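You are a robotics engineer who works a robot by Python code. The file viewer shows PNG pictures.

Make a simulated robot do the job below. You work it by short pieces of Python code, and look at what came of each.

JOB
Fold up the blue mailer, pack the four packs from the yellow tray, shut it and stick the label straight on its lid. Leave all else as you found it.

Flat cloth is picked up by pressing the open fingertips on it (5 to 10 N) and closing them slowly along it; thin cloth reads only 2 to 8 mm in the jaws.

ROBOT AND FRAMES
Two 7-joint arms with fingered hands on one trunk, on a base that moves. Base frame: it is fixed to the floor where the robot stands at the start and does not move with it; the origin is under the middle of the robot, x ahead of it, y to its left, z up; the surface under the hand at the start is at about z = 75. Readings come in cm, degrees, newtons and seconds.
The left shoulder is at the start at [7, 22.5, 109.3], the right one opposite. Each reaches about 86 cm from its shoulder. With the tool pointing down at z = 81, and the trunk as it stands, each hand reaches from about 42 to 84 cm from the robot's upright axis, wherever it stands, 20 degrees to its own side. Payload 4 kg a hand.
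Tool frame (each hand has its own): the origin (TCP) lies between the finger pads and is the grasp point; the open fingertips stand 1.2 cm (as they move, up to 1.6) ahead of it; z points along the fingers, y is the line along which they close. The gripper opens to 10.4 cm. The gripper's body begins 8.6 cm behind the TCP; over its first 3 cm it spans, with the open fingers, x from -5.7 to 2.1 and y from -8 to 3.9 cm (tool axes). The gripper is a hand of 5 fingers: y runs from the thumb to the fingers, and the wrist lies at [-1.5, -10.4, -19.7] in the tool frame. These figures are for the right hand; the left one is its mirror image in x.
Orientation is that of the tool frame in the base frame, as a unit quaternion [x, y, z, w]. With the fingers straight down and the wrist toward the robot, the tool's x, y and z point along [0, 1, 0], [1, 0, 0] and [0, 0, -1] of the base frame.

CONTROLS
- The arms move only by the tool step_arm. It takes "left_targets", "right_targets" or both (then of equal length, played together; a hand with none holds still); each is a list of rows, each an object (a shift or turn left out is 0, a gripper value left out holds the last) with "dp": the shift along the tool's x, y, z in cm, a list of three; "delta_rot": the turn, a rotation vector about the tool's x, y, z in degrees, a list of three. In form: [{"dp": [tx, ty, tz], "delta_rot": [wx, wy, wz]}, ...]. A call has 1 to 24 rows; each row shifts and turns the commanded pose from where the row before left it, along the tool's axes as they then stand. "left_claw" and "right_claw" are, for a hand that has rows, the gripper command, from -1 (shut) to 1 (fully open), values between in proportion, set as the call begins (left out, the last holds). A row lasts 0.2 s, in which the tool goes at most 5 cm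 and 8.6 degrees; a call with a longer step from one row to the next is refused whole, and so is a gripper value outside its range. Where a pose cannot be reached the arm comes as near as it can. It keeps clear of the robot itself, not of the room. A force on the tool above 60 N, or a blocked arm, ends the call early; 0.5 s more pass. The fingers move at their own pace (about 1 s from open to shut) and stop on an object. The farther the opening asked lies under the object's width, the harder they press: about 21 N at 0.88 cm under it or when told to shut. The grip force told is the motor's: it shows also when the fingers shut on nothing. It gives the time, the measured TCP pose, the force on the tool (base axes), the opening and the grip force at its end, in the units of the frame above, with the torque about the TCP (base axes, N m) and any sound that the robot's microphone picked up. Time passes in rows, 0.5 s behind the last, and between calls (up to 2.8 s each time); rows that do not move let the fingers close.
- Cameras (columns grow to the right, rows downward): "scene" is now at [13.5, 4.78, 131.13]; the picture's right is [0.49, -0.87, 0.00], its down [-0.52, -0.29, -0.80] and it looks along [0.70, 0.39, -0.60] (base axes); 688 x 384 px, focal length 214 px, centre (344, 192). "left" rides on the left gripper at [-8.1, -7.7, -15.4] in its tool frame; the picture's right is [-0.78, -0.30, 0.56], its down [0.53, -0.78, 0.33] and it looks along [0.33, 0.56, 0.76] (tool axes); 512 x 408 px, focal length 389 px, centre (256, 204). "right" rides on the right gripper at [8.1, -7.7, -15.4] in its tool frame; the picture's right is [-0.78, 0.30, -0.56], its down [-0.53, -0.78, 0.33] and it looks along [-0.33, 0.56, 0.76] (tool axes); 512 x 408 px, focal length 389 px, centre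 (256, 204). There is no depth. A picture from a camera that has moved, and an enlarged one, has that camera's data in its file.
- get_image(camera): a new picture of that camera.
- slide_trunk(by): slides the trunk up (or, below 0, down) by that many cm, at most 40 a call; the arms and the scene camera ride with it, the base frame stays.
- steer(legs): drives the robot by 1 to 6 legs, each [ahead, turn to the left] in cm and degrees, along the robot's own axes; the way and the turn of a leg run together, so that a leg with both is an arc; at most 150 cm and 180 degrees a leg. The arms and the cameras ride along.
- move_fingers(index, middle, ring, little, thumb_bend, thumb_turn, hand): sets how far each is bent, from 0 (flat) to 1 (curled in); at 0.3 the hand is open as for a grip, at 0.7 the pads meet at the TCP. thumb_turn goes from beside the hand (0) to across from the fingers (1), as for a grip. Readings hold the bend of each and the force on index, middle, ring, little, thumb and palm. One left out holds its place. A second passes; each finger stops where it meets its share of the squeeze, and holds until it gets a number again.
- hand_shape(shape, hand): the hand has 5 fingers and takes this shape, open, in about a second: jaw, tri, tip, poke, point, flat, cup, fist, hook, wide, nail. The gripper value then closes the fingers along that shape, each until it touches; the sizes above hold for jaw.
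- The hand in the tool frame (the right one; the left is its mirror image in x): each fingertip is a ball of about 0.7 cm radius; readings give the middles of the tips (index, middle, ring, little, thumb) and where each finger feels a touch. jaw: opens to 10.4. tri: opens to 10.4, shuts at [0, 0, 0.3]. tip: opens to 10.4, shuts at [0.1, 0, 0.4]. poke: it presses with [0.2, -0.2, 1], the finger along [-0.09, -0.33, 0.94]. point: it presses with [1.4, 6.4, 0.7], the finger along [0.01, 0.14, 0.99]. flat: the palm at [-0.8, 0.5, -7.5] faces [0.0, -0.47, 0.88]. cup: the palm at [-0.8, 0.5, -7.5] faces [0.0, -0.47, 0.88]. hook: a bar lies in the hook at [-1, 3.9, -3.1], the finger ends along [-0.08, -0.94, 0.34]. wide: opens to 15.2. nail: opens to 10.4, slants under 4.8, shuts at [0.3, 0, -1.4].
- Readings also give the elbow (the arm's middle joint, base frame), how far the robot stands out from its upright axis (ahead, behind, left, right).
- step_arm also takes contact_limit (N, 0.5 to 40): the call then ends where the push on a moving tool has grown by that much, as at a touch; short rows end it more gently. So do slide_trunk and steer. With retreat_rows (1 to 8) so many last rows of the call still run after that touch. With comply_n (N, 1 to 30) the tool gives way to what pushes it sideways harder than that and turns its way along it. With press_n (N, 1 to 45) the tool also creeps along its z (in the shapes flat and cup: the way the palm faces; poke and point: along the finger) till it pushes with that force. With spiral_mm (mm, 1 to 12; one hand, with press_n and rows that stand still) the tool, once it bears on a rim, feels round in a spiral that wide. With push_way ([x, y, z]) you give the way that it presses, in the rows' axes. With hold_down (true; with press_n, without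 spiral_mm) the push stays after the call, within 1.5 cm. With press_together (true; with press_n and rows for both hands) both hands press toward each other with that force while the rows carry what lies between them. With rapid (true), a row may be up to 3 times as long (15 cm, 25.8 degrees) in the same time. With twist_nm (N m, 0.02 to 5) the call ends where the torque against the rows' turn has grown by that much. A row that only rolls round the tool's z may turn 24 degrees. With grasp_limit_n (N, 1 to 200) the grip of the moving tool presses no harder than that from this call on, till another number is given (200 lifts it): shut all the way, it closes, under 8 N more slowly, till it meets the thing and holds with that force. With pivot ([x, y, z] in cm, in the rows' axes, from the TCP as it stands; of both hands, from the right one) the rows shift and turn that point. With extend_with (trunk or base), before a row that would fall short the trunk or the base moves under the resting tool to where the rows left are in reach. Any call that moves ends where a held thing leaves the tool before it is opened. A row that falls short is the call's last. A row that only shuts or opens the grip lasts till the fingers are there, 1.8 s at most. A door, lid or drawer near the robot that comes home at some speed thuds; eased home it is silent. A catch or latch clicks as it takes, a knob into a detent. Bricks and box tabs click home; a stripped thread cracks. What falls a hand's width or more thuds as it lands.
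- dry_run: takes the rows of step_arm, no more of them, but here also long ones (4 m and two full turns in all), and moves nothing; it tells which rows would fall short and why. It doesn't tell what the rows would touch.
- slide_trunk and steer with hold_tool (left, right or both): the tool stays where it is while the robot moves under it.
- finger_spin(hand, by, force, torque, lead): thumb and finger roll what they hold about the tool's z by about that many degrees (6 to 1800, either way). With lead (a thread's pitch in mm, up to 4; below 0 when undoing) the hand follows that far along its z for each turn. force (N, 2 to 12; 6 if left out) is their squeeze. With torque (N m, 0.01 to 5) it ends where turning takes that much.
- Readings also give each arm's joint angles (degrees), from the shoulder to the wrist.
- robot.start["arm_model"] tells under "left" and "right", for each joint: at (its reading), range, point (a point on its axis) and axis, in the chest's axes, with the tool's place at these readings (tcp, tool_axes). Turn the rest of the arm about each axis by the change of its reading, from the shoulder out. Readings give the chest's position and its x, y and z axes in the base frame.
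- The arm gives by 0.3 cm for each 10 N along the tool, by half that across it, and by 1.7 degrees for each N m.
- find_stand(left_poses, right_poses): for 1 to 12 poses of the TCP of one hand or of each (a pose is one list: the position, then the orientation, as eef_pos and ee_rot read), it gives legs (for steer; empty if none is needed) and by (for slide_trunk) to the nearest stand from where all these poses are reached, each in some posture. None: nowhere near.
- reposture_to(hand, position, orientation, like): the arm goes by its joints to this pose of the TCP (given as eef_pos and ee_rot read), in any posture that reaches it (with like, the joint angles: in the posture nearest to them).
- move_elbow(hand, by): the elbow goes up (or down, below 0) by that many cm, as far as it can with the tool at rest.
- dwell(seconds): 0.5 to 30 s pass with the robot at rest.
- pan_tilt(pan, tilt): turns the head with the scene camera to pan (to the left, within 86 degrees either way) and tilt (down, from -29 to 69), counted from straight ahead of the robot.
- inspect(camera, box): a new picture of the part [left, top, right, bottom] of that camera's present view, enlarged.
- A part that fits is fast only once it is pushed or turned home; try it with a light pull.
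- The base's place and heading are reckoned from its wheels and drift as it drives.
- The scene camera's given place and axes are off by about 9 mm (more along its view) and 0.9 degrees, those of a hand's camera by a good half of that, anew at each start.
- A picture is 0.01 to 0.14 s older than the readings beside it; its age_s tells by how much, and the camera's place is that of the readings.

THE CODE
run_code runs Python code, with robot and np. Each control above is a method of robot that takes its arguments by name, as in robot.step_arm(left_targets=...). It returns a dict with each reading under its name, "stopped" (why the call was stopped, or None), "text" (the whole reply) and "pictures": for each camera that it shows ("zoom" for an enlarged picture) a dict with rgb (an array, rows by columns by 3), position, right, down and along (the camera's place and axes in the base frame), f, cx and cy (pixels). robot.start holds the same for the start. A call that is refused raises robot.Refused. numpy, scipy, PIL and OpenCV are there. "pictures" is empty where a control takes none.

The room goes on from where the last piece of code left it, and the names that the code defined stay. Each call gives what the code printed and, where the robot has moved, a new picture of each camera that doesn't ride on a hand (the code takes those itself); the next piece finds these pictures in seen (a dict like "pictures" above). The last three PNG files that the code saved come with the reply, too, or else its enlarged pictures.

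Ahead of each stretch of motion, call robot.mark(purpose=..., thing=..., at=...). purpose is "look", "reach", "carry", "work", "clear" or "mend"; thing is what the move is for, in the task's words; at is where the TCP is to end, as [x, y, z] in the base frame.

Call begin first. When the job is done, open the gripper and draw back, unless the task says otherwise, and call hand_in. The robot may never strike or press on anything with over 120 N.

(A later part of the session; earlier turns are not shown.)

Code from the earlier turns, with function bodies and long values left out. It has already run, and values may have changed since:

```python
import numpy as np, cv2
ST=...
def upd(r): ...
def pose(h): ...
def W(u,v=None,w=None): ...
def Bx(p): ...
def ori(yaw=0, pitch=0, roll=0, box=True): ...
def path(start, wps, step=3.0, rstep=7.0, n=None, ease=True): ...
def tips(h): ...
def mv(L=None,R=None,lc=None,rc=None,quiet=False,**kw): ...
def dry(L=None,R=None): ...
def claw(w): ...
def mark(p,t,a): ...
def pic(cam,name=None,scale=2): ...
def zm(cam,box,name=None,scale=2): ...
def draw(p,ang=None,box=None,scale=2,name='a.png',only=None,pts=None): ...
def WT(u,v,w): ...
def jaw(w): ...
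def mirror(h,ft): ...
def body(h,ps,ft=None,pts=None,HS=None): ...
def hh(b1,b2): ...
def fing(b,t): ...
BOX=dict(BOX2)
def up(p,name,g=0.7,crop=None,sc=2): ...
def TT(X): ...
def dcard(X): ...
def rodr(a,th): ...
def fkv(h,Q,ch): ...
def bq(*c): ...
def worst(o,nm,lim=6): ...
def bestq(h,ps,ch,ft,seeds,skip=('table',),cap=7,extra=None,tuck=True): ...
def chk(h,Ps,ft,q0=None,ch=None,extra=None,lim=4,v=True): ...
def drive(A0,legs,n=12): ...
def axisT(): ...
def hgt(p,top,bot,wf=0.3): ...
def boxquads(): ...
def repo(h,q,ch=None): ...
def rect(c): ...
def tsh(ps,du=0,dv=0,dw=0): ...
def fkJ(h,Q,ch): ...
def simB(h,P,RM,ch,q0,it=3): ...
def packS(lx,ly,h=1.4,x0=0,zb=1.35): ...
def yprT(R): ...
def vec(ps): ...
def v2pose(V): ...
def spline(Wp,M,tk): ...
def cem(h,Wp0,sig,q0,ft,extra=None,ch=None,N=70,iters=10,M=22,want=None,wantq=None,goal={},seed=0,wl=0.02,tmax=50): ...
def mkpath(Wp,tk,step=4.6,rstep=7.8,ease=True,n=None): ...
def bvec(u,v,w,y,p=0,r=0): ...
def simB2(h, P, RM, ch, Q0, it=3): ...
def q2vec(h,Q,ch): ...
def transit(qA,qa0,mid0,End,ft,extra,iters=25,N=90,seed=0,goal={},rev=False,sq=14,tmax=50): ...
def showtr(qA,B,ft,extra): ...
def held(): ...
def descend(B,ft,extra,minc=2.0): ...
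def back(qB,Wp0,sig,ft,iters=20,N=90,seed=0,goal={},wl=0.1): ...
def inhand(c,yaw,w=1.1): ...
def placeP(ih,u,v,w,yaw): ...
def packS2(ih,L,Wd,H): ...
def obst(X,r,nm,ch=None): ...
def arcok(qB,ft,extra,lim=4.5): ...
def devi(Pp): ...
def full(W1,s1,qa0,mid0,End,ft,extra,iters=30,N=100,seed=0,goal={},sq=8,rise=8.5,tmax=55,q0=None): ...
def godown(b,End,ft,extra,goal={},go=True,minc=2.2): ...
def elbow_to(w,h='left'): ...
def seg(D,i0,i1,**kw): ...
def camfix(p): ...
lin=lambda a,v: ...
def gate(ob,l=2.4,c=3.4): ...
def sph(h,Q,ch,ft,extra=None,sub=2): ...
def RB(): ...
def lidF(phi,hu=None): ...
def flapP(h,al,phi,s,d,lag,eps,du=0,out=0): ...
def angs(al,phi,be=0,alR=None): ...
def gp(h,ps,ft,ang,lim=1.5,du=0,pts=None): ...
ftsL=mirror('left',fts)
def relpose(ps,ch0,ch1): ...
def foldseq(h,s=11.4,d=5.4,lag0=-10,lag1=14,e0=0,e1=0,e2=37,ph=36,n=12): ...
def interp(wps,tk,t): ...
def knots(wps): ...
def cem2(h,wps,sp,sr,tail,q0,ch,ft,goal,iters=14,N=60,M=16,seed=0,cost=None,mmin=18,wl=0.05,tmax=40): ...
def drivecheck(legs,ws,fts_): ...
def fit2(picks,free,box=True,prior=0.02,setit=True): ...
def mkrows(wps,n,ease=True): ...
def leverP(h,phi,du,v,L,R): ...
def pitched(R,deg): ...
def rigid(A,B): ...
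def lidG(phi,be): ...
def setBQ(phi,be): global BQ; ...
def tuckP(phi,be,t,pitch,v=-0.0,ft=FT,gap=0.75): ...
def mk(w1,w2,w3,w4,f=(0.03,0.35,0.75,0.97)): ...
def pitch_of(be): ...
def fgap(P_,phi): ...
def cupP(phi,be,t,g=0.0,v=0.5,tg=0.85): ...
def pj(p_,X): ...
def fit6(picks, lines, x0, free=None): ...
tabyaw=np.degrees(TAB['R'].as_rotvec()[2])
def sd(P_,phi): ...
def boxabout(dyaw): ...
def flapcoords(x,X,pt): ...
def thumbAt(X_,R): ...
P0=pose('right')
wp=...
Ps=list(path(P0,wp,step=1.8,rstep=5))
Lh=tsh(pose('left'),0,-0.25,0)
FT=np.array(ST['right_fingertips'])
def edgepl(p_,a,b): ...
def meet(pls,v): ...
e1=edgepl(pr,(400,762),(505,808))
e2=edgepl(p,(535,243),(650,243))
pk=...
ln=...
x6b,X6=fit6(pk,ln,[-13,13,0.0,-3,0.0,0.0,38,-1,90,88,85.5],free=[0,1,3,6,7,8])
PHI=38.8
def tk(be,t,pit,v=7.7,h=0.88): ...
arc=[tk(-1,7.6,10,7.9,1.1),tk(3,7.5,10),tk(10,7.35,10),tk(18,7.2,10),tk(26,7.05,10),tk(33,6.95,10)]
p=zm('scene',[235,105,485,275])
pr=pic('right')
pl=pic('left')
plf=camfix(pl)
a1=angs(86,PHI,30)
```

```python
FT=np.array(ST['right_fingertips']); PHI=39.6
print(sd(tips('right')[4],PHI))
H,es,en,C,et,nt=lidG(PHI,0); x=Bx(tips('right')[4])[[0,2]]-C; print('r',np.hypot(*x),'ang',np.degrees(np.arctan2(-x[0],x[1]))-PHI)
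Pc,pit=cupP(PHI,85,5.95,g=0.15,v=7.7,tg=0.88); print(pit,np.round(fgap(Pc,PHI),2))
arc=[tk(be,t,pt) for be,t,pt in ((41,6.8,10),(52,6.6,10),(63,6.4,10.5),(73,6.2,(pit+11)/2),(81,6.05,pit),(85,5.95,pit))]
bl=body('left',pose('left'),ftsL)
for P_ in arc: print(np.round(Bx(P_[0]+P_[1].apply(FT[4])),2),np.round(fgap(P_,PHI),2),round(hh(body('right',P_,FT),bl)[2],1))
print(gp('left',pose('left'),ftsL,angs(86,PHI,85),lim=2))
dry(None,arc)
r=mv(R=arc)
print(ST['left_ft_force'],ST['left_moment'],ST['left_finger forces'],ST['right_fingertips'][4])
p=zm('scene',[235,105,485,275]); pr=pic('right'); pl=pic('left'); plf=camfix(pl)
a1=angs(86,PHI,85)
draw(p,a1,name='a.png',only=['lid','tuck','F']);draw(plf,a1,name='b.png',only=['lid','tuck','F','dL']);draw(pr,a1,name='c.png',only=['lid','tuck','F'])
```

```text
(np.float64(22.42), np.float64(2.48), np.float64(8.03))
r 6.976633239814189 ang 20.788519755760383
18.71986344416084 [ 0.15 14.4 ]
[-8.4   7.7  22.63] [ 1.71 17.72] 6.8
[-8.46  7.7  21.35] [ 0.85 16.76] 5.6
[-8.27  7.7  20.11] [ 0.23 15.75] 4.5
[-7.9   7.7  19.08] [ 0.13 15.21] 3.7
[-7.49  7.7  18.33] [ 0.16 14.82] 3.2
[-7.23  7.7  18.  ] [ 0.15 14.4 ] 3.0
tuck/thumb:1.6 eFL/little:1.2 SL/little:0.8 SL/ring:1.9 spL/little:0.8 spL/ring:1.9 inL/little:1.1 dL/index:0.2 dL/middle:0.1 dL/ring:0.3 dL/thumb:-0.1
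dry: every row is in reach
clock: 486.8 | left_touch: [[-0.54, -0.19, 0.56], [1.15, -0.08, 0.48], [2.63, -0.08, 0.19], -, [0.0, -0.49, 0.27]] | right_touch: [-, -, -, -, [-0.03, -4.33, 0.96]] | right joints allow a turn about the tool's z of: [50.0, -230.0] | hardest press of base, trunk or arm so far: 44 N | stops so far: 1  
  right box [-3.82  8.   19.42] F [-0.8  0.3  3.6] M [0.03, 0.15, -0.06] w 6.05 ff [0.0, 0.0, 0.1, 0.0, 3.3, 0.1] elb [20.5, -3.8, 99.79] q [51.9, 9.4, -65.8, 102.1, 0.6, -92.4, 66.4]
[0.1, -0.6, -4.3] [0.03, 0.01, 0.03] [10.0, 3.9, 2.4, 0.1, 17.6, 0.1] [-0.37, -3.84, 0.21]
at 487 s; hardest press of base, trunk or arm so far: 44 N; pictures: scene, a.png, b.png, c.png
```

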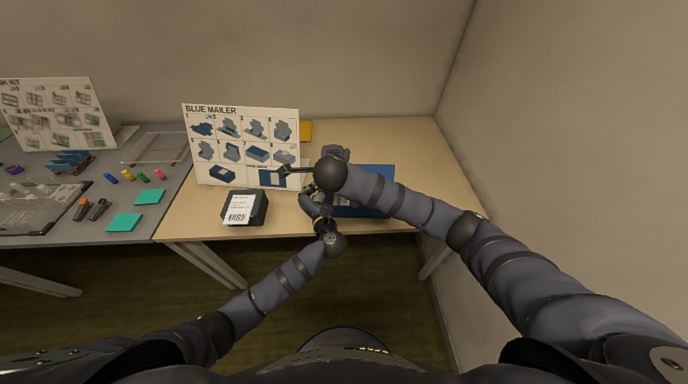

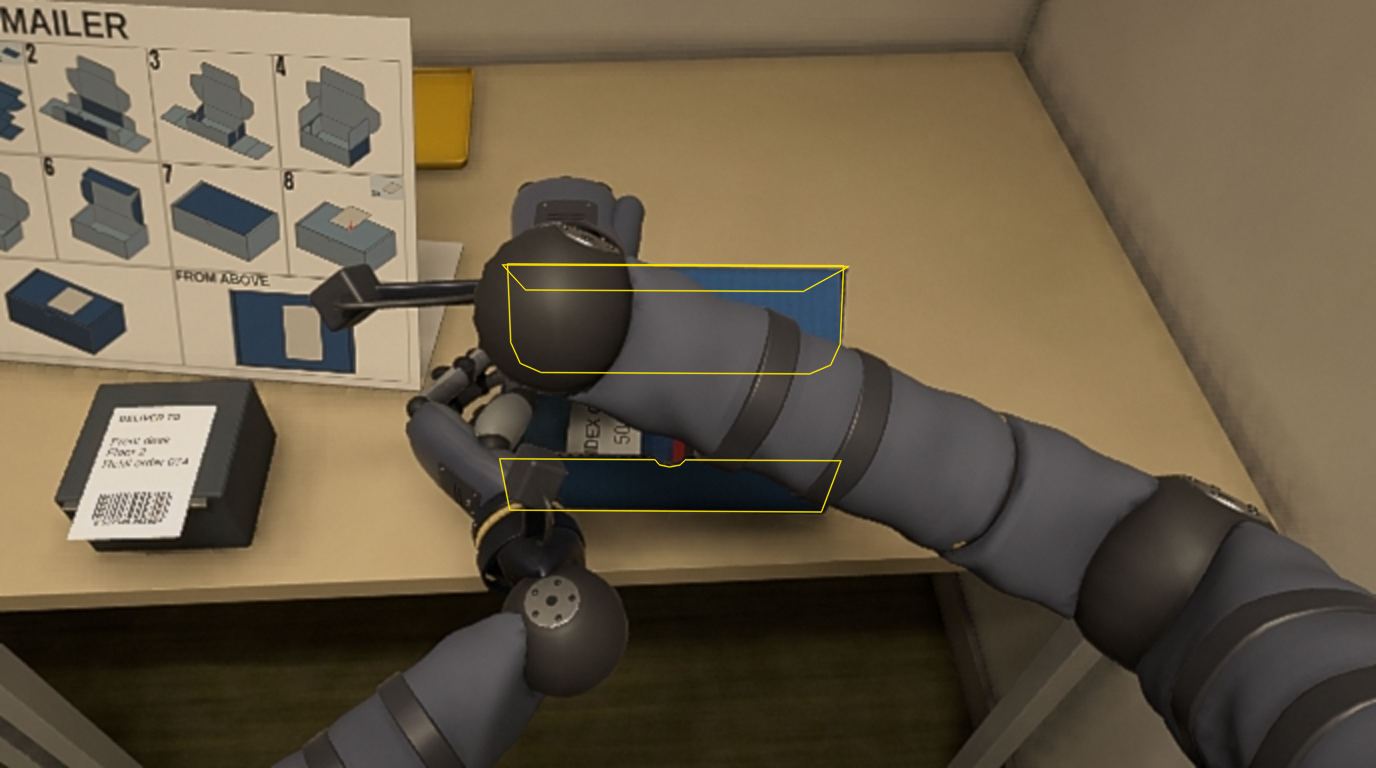

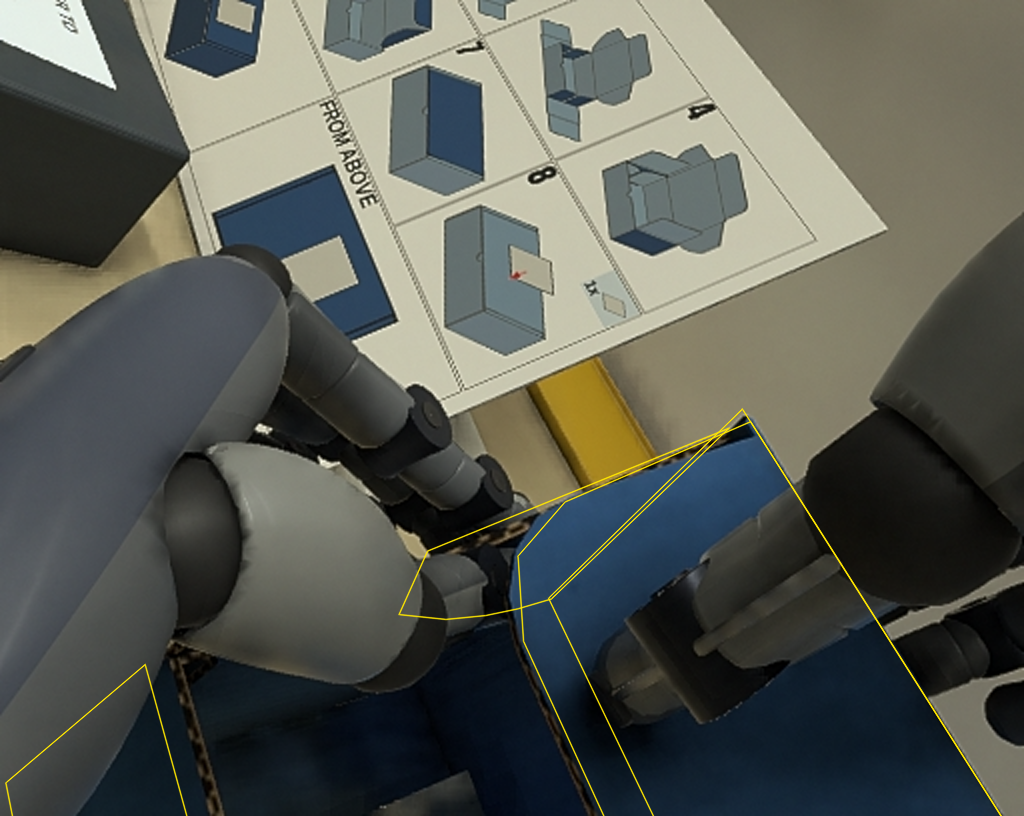

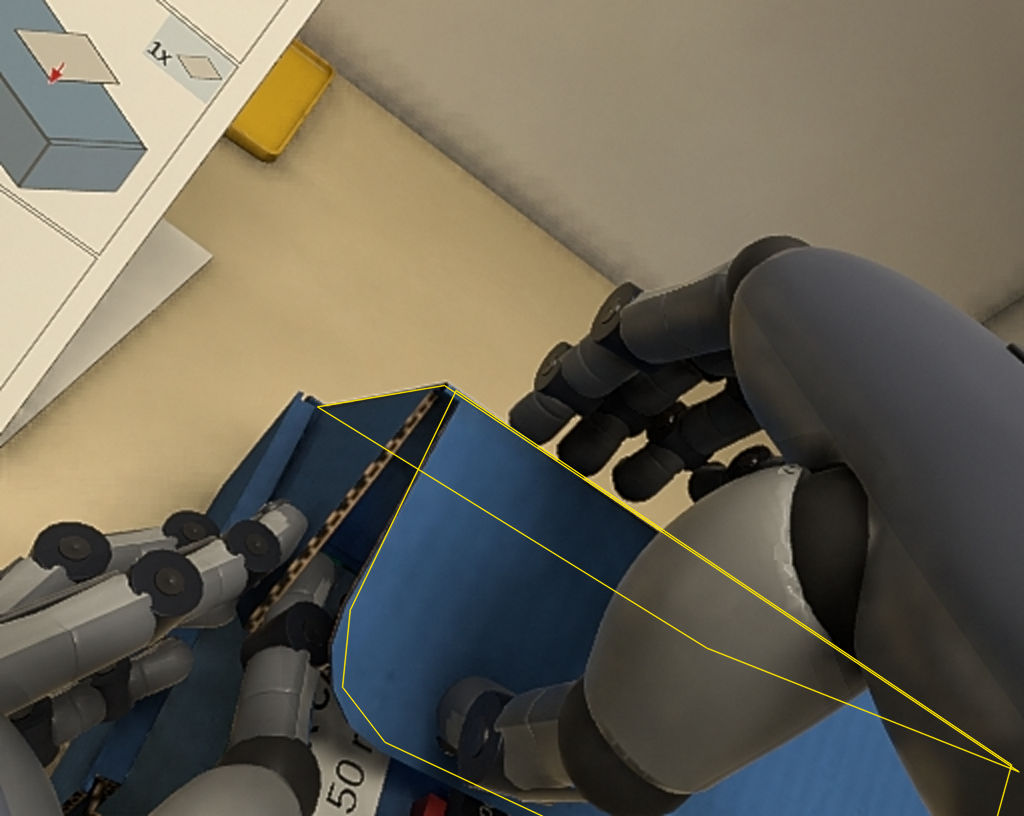

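```python
L0=pose('left'); setBQ(PHI,85)
fo=mirror('left',jaw(2.6))
print(fo)
def bsh(P_,du,dv,dw): return (P_[0]+W(du,dv,dw)-W(0,0,0),P_[1])
br=body('right',pose('right'),np.array(ST['right_fingertips']))
for du,dv,dw in [(0,0,0),(-1,0.2,0),(-2.5,0.4,0),(-4,0.8,0),(-6,1.8,0.2),(-8,3.2,0.6),(-10,5,1)]:
    P_=bsh(L0,du,dv,dw); print(du,gp('left',P_,fo,angs(86,PHI,85),lim=1.6),round(hh(body('left',P_,fo),br)[2],1))
Ls=[L0]*2+[bsh(L0,*d) for d in [(-0.3,0.1,0),(-1.3,0.2,0),(-3,0.5,0),(-5,1.2,0.1),(-7.2,2.6,0.4),(-9,4.2,0.8),(-10,5,1)]]
Q,ob,nm=chk('left',Ls,fo); dry(Ls,None)
```

```text
[[-0.6   2.02  0.66]
 [ 1.1   2.02  0.69]
 [ 2.8   2.07  0.26]
 [ 4.3   2.02 -1.34]
 [-0.   -2.02  0.54]]
0 tuck/thumb:1.4 dL/index:1.4 dL/middle:1.3 dL/ring:1.3 dL/thumb:1.0 2.7
-1 tuck/thumb:1.5 dL/index:1.5 dL/middle:1.4 dL/thumb:0.9 2.7
-2.5 dL/middle:1.6 dL/thumb:1.0 2.9
-4  3.6
-6  4.7
-8  6.3
-10  8.2
left err 0.0 marg 29 q [3.0, 24.0, -56.0, 115.0, 111.0, 82.0, -9.0] E [-62.0, 54.0, 14.0] | F 2.7(little@4) L 2.3(little@1) tuck 1.2(thumb@0) flap 0.5(thumb@4)
dry: every row is in reach
at 487 s; hardest press of base, trunk or arm so far: 44 N; pictures: scene
```

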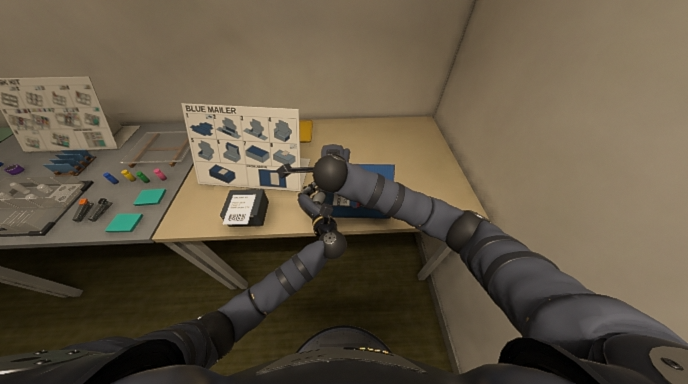

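```python
Ls=[L0]*3+[bsh(L0,*d) for d in [(-0.5,0.0,0),(-1.6,0.1,0),(-3.2,0.4,0),(-5.2,1.2,0.1),(-7.2,2.6,0.4),(-9,4.2,0.8),(-10,5,1)]]
mark('clear','left dust flap of the blue mailer',Ls[-1][0])
r=mv(L=Ls,lc=claw(2.6))
print(ST['right_ft_force'],ST['right_finger forces'],ST['right_fingertips'],ST.get('right_touch'),np.round(Bx(pose('right')[0]),2))
p=zm('scene',[235,105,485,275]); pr=pic('right'); pl=pic('left'); plf=camfix(pl)
a1=angs(86,PHI,85)
draw(p,a1,name='a.png',only=['lid','tuck','F']);draw(plf,a1,name='b.png',only=['lid','tuck','F','dL']);draw(pr,a1,name='c.png',only=['lid','tuck','F'])
```

```text
clock: 491.2 | right_touch: [-, -, -, -, [-0.04, -4.27, 0.96]] | left joints allow a turn about the tool's z of: [360.0, -70.0] | hardest press of base, trunk or arm so far: 44 N | stops so far: 1  
  left box [-13.7   17.1   14.92] F [ 0.3 -0.5 -0.1] M [0.0, -0.01, -0.02] w 2.59 ff [0.0, 0.0, 0.0, 0.0, 0.0, 0.1] elb [-7.94, 54.39, 88.68] q [0.3, 22.2, -52.8, 115.0, 109.4, 79.3, -9.7]
[-1.4, 1.1, 2.2] [0.0, 0.0, 0.1, 0.1, 2.7, 0.0] [[0.59, 3.65, 0.43], [-1.09, 3.57, 0.31], [-2.72, 3.62, -0.01], [-4.29, 3.91, -1.2], [-0.28, -3.99, 0.18]] [None, None, None, None, [-0.04, -4.27, 0.96]] [-3.69  7.93 19.27]
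at 491 s; hardest press of base, trunk or arm so far: 44 N; pictures: scene, a.png, b.png, c.png
```

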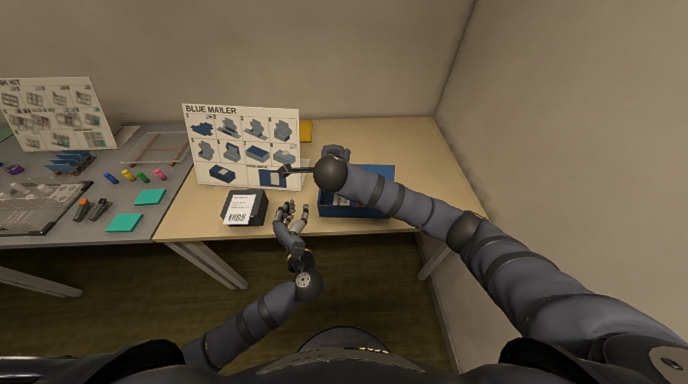

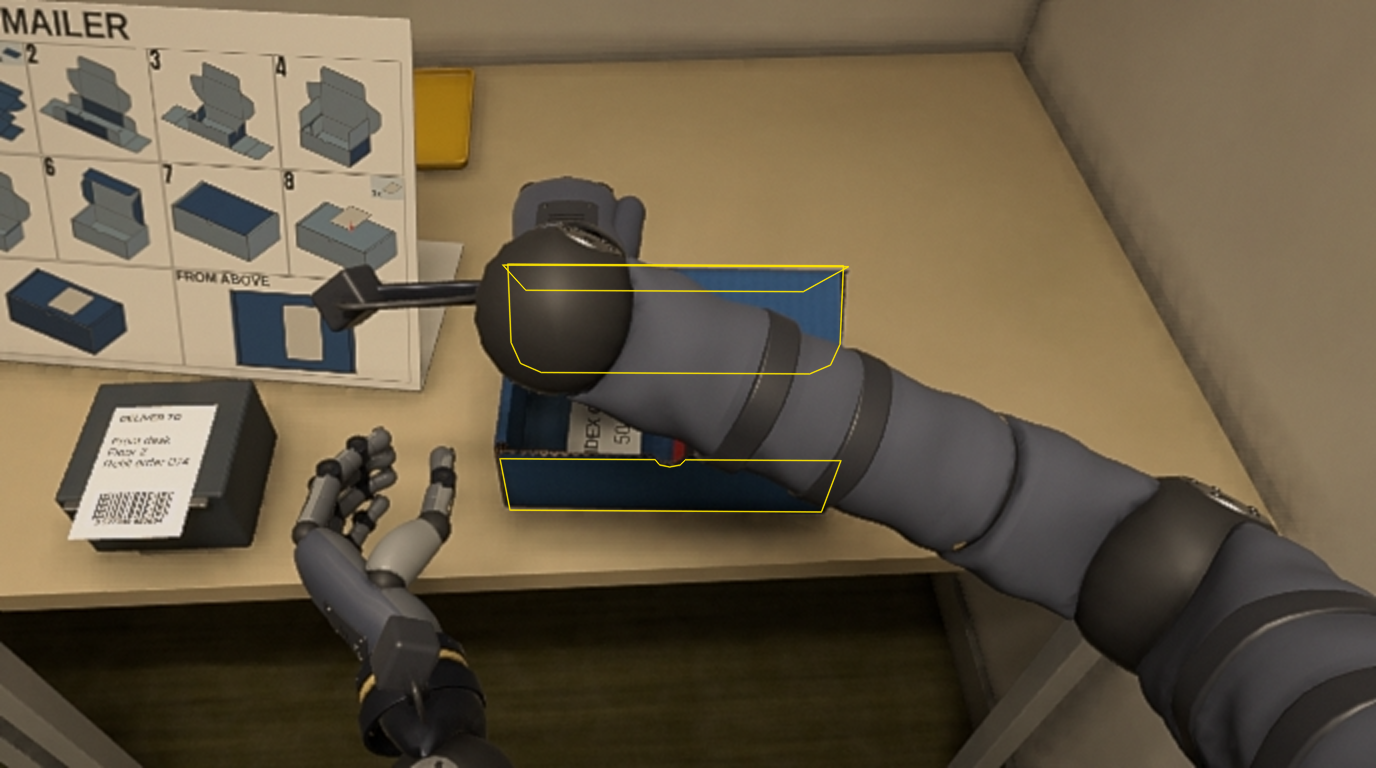

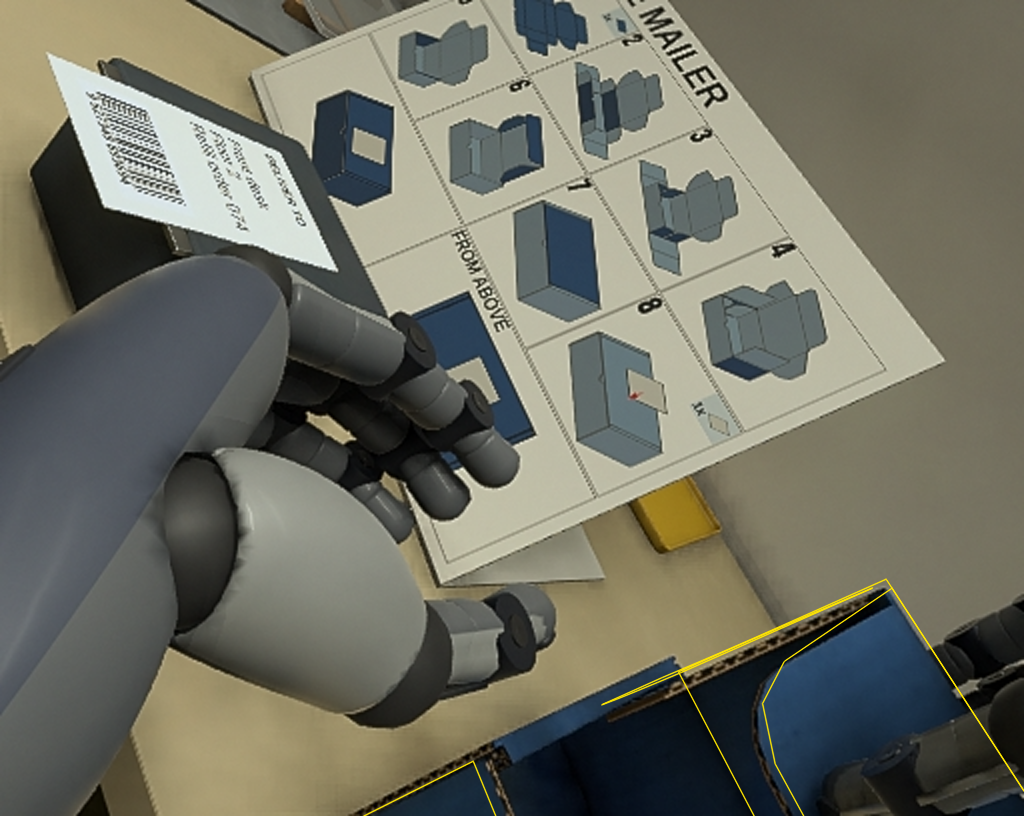

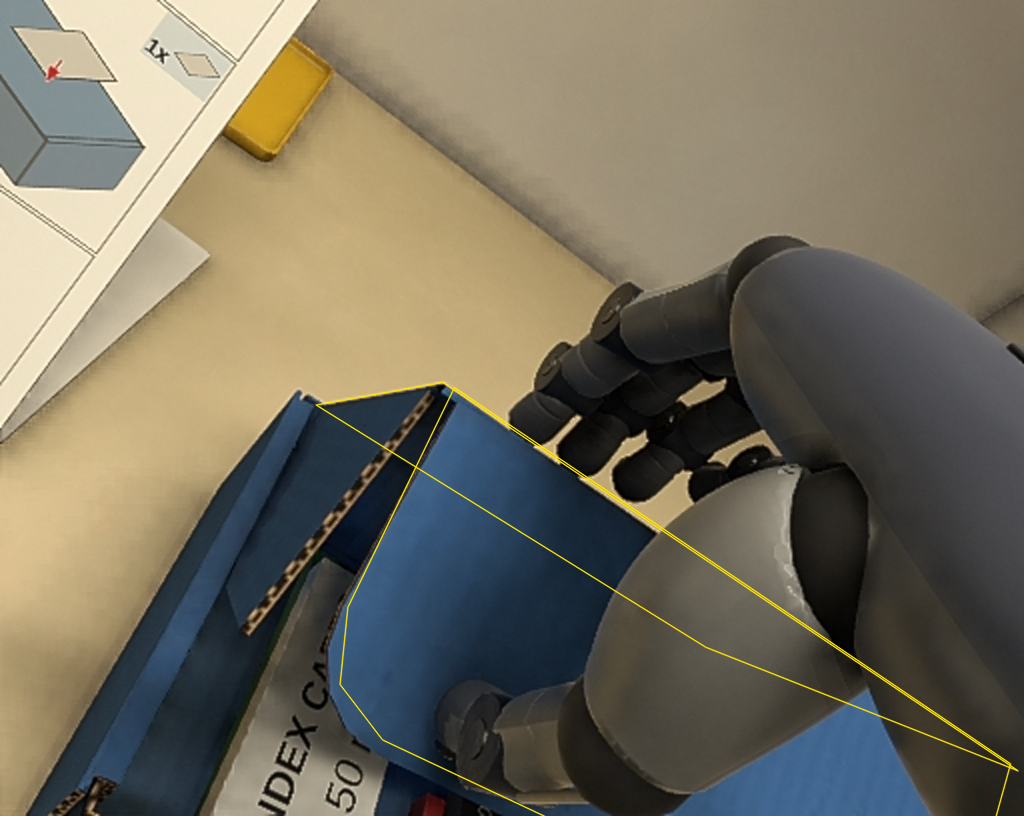

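```python
LABP={'left':plf,'scene':p}
FT=np.array(ST['right_fingertips']); FT[4]=[-0.35,-3.92,0.2]
seq=[(40.6,88,5.9,0.25),(41.2,94,5.85,0.2),(42.5,100,5.8,0.15),(44.5,105,5.75,0.1),(47.5,107,5.7,-0.05),(51,107,5.7,-0.15)]
arc=[]
bl=body('left',pose('left'),fo)
for ph,be,t,g in seq:
    P_,pit=cupP(ph,be,t,g=g,v=7.7,tg=0.88); arc.append(P_)
    print(ph,be,round(pit,1),np.round(Bx(P_[0]),1),np.round(fgap(P_,ph),1),gp('right',P_,FT,angs(87,ph,be),lim=1.2),round(hh(body('right',P_,FT),bl)[2],1))
dry(None,arc)
mark('work','lid of the blue mailer, tuck held in',arc[-1][0])
r=mv(R=arc)
print(ST['right_fingertips'])
p=zm('scene',[235,105,485,275]); pr=pic('right'); pl=pic('left'); plf=camfix(pl)
a1=angs(86,51,107)
draw(p,a1,name='a.png',only=['lid','tuck','F']);draw(plf,a1,name='b.png',only=['lid','tuck','F','dL']);draw(pr,a1,name='c.png',only=['lid','tuck','F'])
```

```text
40.6 88 17.9 [-3.5  8.  18.9] [ 0.2 13.8] lid/index:0.3 lid/little:1.1 lid/middle:0.2 lid/ring:0.4 tuck/thumb:0.0 8.1
41.2 94 18.1 [-3.3  8.  18.2] [ 0.2 13.2] lid/index:0.2 lid/little:1.1 lid/middle:0.2 lid/ring:0.4 tuck/thumb:0.0 7.9
42.5 100 17.9 [-3.   8.  17.5] [ 0.2 12.4] lid/index:0.2 lid/little:1.1 lid/middle:0.1 lid/ring:0.3 tuck/thumb:0.0 7.8
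44.5 105 17.6 [-2.8  8.  16.6] [ 0.1 11.6] lid/index:0.1 lid/little:1.1 lid/middle:0.1 lid/ring:0.3 tuck/thumb:0.0 7.7
47.5 107 17.2 [-3.   8.  15.7] [-0.1 11.1] lid/index:-0.1 lid/little:1.0 lid/middle:-0.1 lid/ring:0.1 tuck/thumb:0.0 7.4
51 107 19.2 [-3.4  8.  14.9] [-0.2 10.9] lid/index:-0.2 lid/little:0.9 lid/middle:-0.2 lid/ring:0.0 tuck/thumb:0.0 7.1
dry: every row is in reach
clock: 492.9 | right_touch: [[0.76, 3.17, 0.65], [-1.14, 3.15, 0.71], -, -, [-0.35, -3.8, 0.68]] | right joints allow a turn about the tool's z of: [60.0, -230.0] | hardest press of base, trunk or arm so far: 44 N | stops so far: 1  
  right box [-3.55  8.14 15.05] F [-1.5 -0.5  4.4] M [-0.01, -0.07, -0.02] w 6.27 ff [2.2, 2.2, 0.0, 0.1, 2.7, 0.0] elb [19.55, -4.19, 98.14] q [48.0, 9.8, -68.1, 98.6, -4.3, -87.0, 69.0]
[[0.74, 3.58, 0.24], [-1.19, 3.48, 0.38], [-2.72, 3.62, -0.01], [-4.29, 3.91, -1.2], [-0.3, -4.12, 0.22]]
at 493 s; hardest press of base, trunk or arm so far: 44 N; pictures: scene, a.png, b.png, c.png
```

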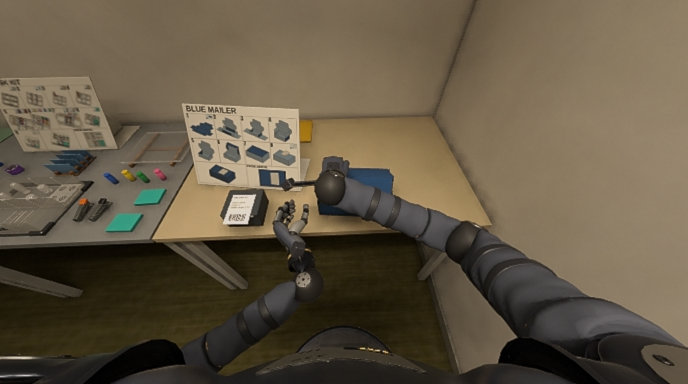

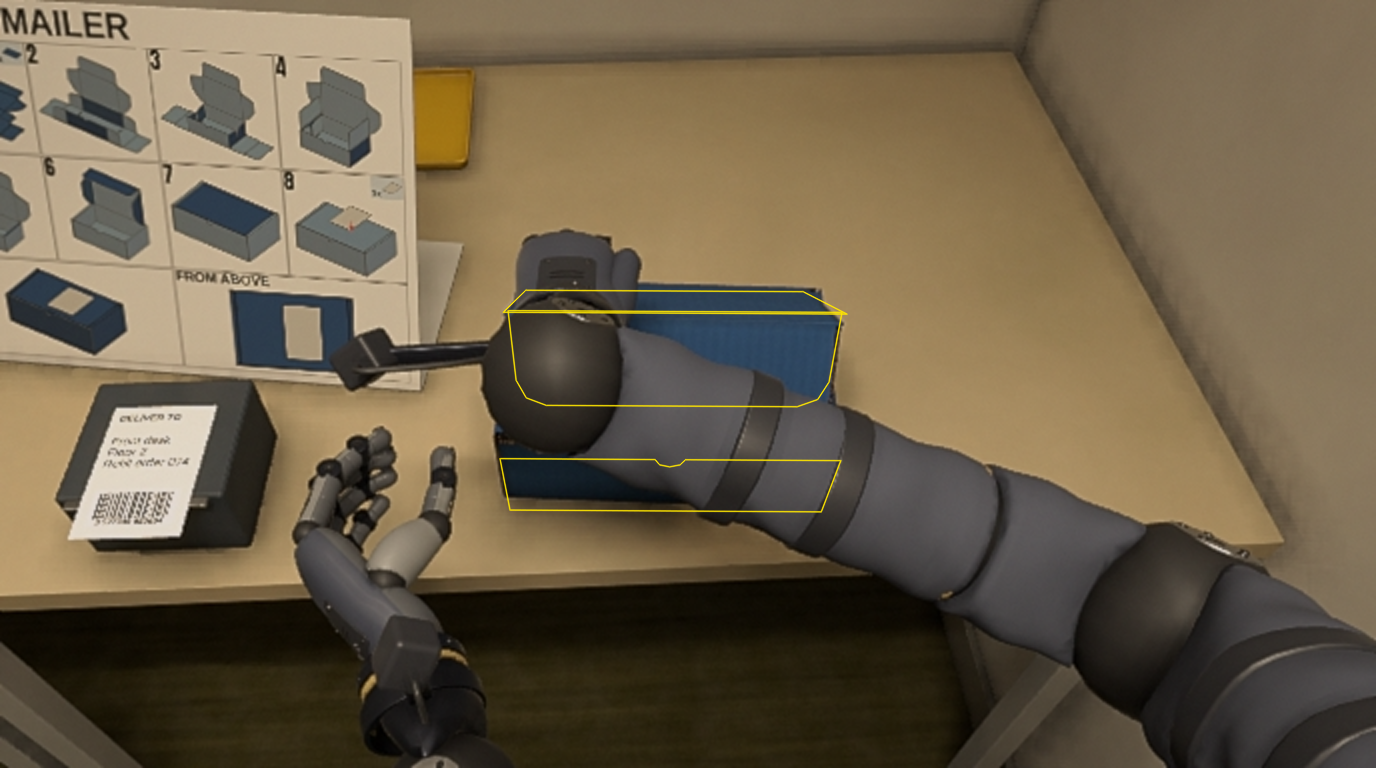

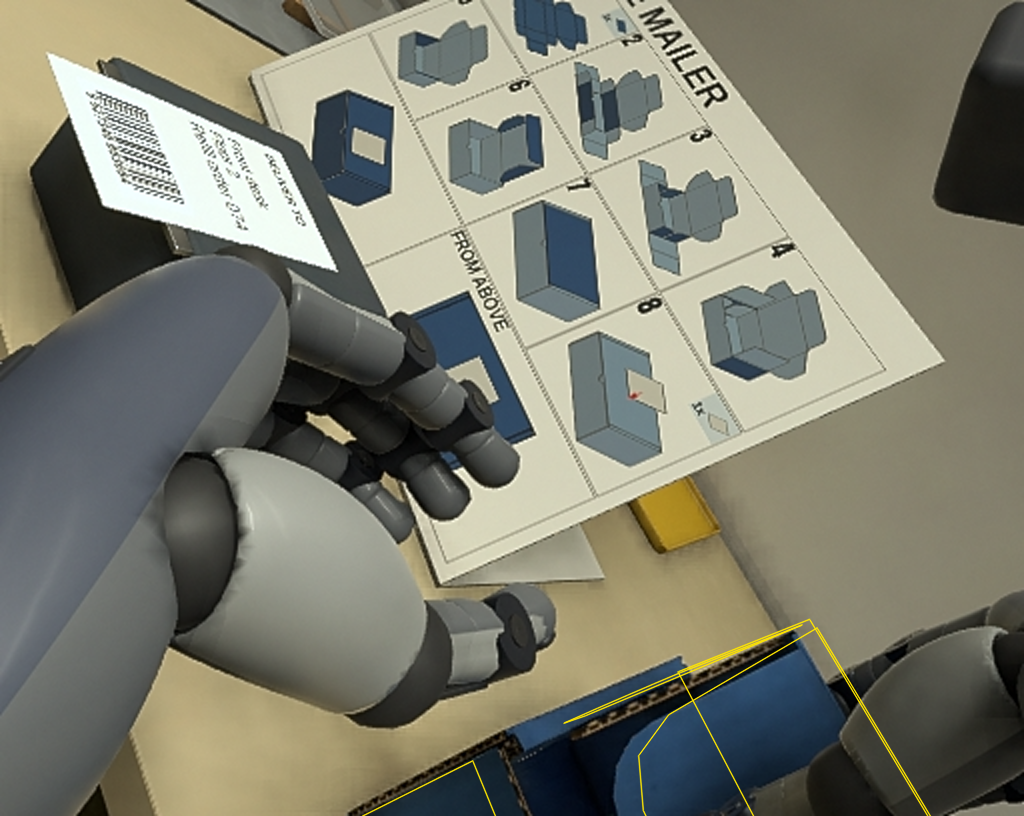

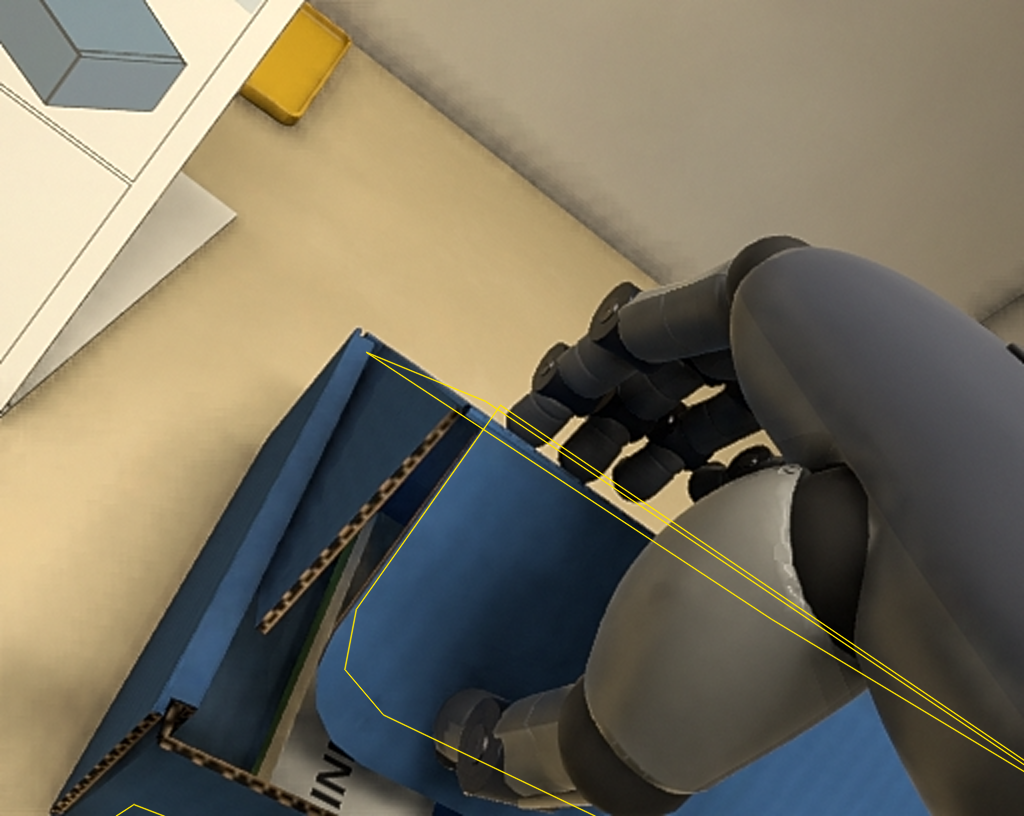

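```python
pk=[(p,505,497,'F',-8.2,12.34),(p,843,315,'lid',32.45,-11.9),
    (plf,800,626,'lid',32.45,11.9),(plf,572,738,'dL',29,18.71),(plf,503,738,'F',-16.22,12.34),(pr,468,407,'lid',32.45,11.9),(pr,372,340,'lid',16.55,11.57),(pr,260,630,'dL',29,18.71),(pr,160,738,'F',-16.22,12.34)]
ln=[(p,660,499,'F',(-8.2,8),(-8.2,-8)),(p,700,285,'lid',(16.55,8),(16.55,-8)),(p,700,311,'lid',(32.45,8),(32.45,-8)),(plf,530,810,'F',(-16.22,11),(-16.22,6)),(plf,835,684,'lid',(32.45,11),(32.45,6)),
    (pr,290,802,'F',(-16.22,11),(-16.22,6)),(pr,380,775,'tuck',(39.75,8),(39.75,4)),(pr,430,803,'tuck',(39.75,8),(39.75,4)),(pr,640,528,'lid',(32.45,11),(32.45,0)),(pr,380,566,'tuck',(33,11.3),(37,11.3)),(plf,680,706,'tuck',(33,11.3),(37,11.3))]
x6b,X6=fit6(pk,ln,[-12,13,0.0,-4,0.0,0.0,54,103,90,88,85.5],free=[0,1,3,6,7,8,10])
x6,_=fit6(pk,ln,[-12,13,0.01,-4,0.01,0.01,54,103,90,88,85.5],free=[0,1,2,3,4,5,6,7,8])
BOX['c']=WT(x6b[0],x6b[1],0); BOX['yaw']=tabyaw+x6b[3]
for nm_,u,v in [('tuck',39.75,8),('tuck',32.45,8),('lid',16.55,8),('F',-16.22,8)]: print(nm_,np.round(Bx(X6(x6b,nm_,u,v)),2))
print(np.round(Bx(tips('right')[4]),2),np.round(Bx(tips('right')[0]),2))
a1=angs(x6b[8],x6b[6],x6b[7]); a1['F']=x6b[10]
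draw(p,a1,name='a.png',only=['lid','tuck','F']);draw(plf,a1,name='b.png',only=['lid','tuck','F','dL']);draw(pr,a1,name='c.png',only=['lid','tuck','F','dL'])
```

```text
x [-11.6   13.57   0.    -2.65   0.     0.    53.92  85.61  89.05  88.    88.4 ] res [ 0.47  0.28  0.41  0.04 -0.42 -0.34  0.45 -0.35 -0.19  0.34 -0.27 -0.19 -0.05 -0.07  0.16 -0.03  0.11  0.03 -0.16  0.16 -0.28 -0.19 -0.2   0.27 -0.07  0.06
  0.14  0.01 -0.28]
x [-11.7   13.91  -0.02  -1.87   2.07   1.38  55.78  84.65  89.32  88.    85.5 ] res [ 0.17  0.17  0.38  0.16 -0.31 -0.22  0.48 -0.36  0.04  0.19 -0.14 -0.16 -0.27 -0.21  0.19 -0.07  0.14  0.21 -0.09  0.02 -0.32  0.06 -0.22  0.12 -0.06  0.08
  0.14  0.12 -0.17]
tuck [-9.25  8.   12.19]
tuck [-4.52  8.   17.74]
lid [8.23 8.   8.37]
F [-8.34  8.    8.1 ]
[-8.29  7.84 13.48] [-1.01  8.85 16.01]
at 493 s; hardest press of base, trunk or arm so far: 44 N; pictures: a.png, b.png, c.png
```

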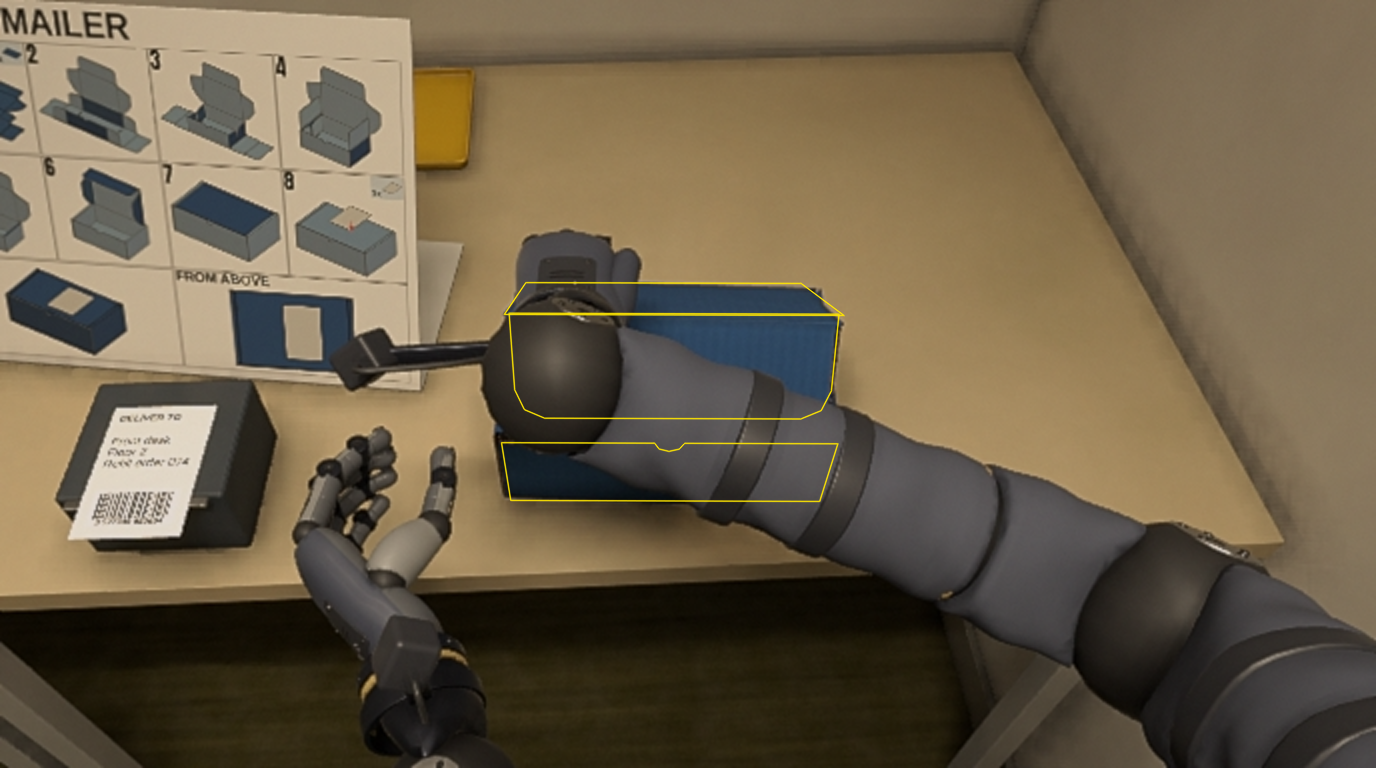

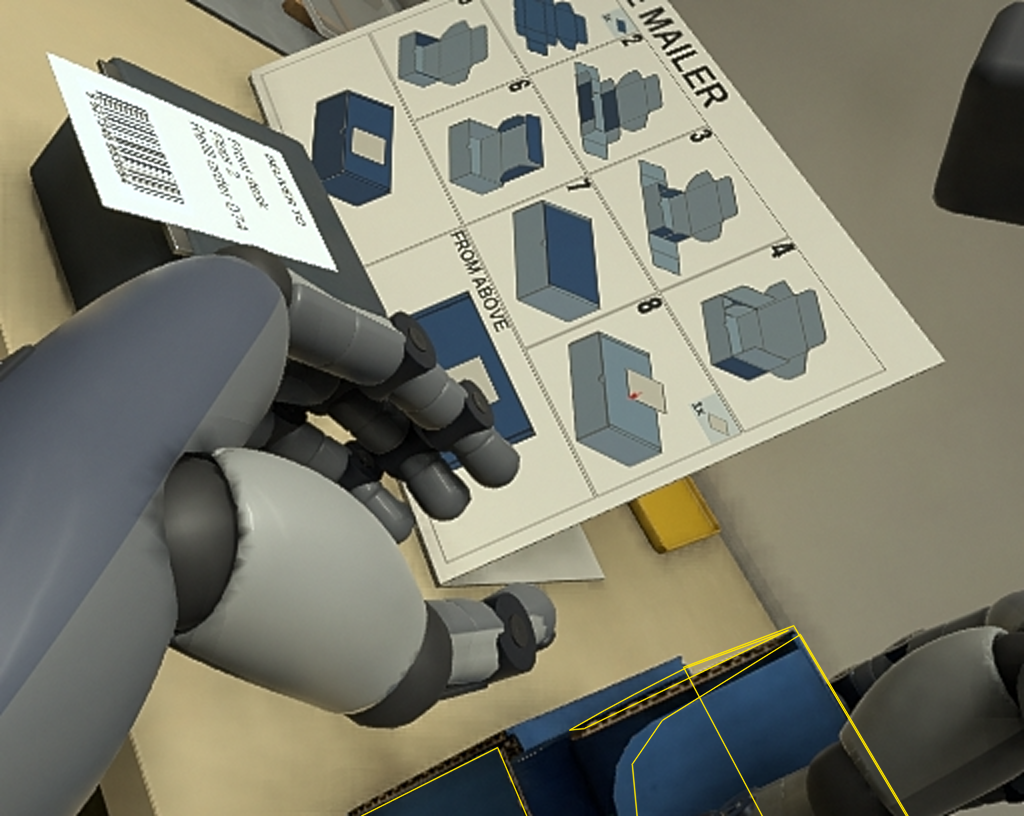

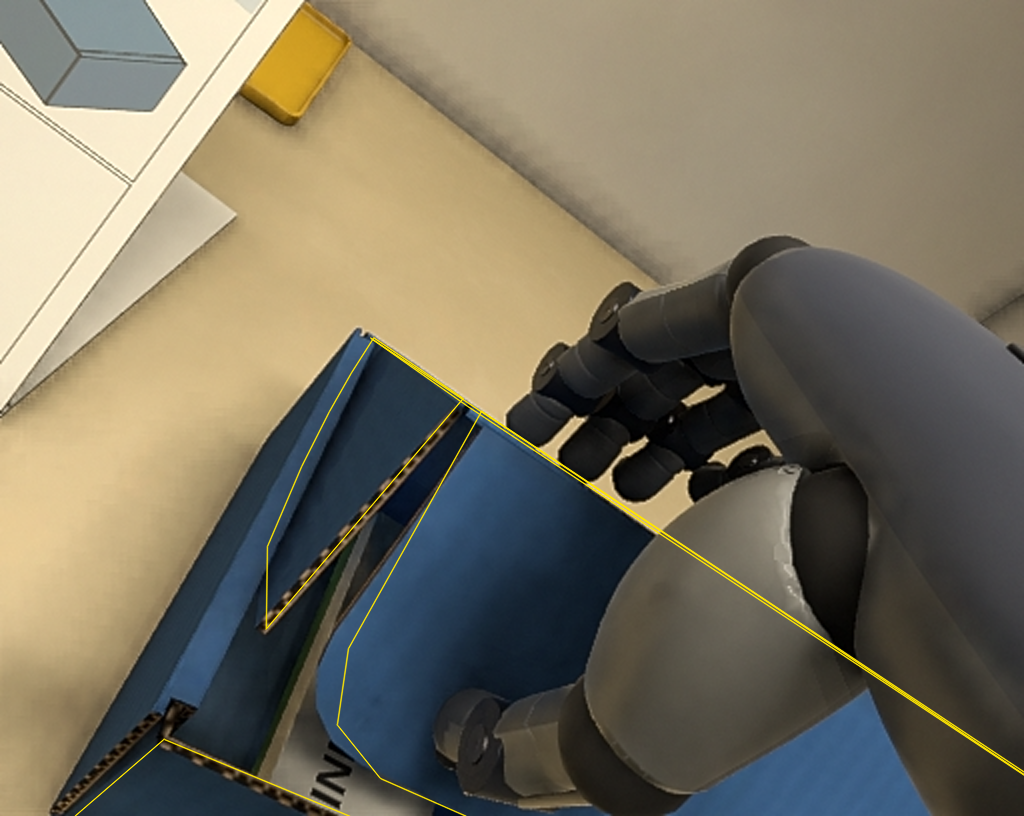

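```python
print(fing(0.485,0.485)[4],fing(0.485,0.59)[4],ST['right_bend'])
mark('work','tuck flap of the lid',pose('right')[0])
r=robot.move_fingers(hand='right',thumb_bend=0.59); upd(r)
print(ST['right_fingertips'],ST['right_finger forces'],ST['right_ft_force'],ST['right_touch'],ST['right_bend'],r['stopped'])
print(np.round(Bx(tips('right')[4]),2),np.round(Bx(tips('right')[0]),2))
p=zm('scene',[235,105,485,275]); pr=pic('right'); pl=pic('left'); plf=camfix(pl)
a1=angs(89,53.5,105); a1['F']=87
draw(p,a1,name='a.png',only=['lid','tuck','F']);draw(plf,a1,name='b.png',only=['lid','tuck','F','dL']);draw(pr,a1,name='c.png',only=['lid','tuck','F','dL'])
```

```text
[ 0.   -3.97  0.24] [ 0.   -2.52  0.24] [0.48, 0.48, 0.48, 0.47, 0.48, 1.0]
[[0.58, 3.68, 0.44], [-1.12, 3.59, 0.4], [-2.72, 3.62, -0.01], [-4.29, 3.91, -1.2], [-0.09, -3.05, 0.38]] [2.7, 1.9, 0.0, 0.1, 3.5, 0.0] [1.8, 0.3, 1.3] [[0.64, 3.28, 0.68], [-1.09, 3.2, 0.69], None, None, [-0.1, -2.68, 0.89]] [0.47, 0.48, 0.48, 0.47, 0.54, 1.0] None
[-7.01  7.87 13.6 ] [-0.64  8.54 15.78]
at 494 s; hardest press of base, trunk or arm so far: 44 N; pictures: scene, a.png, b.png, c.png
```

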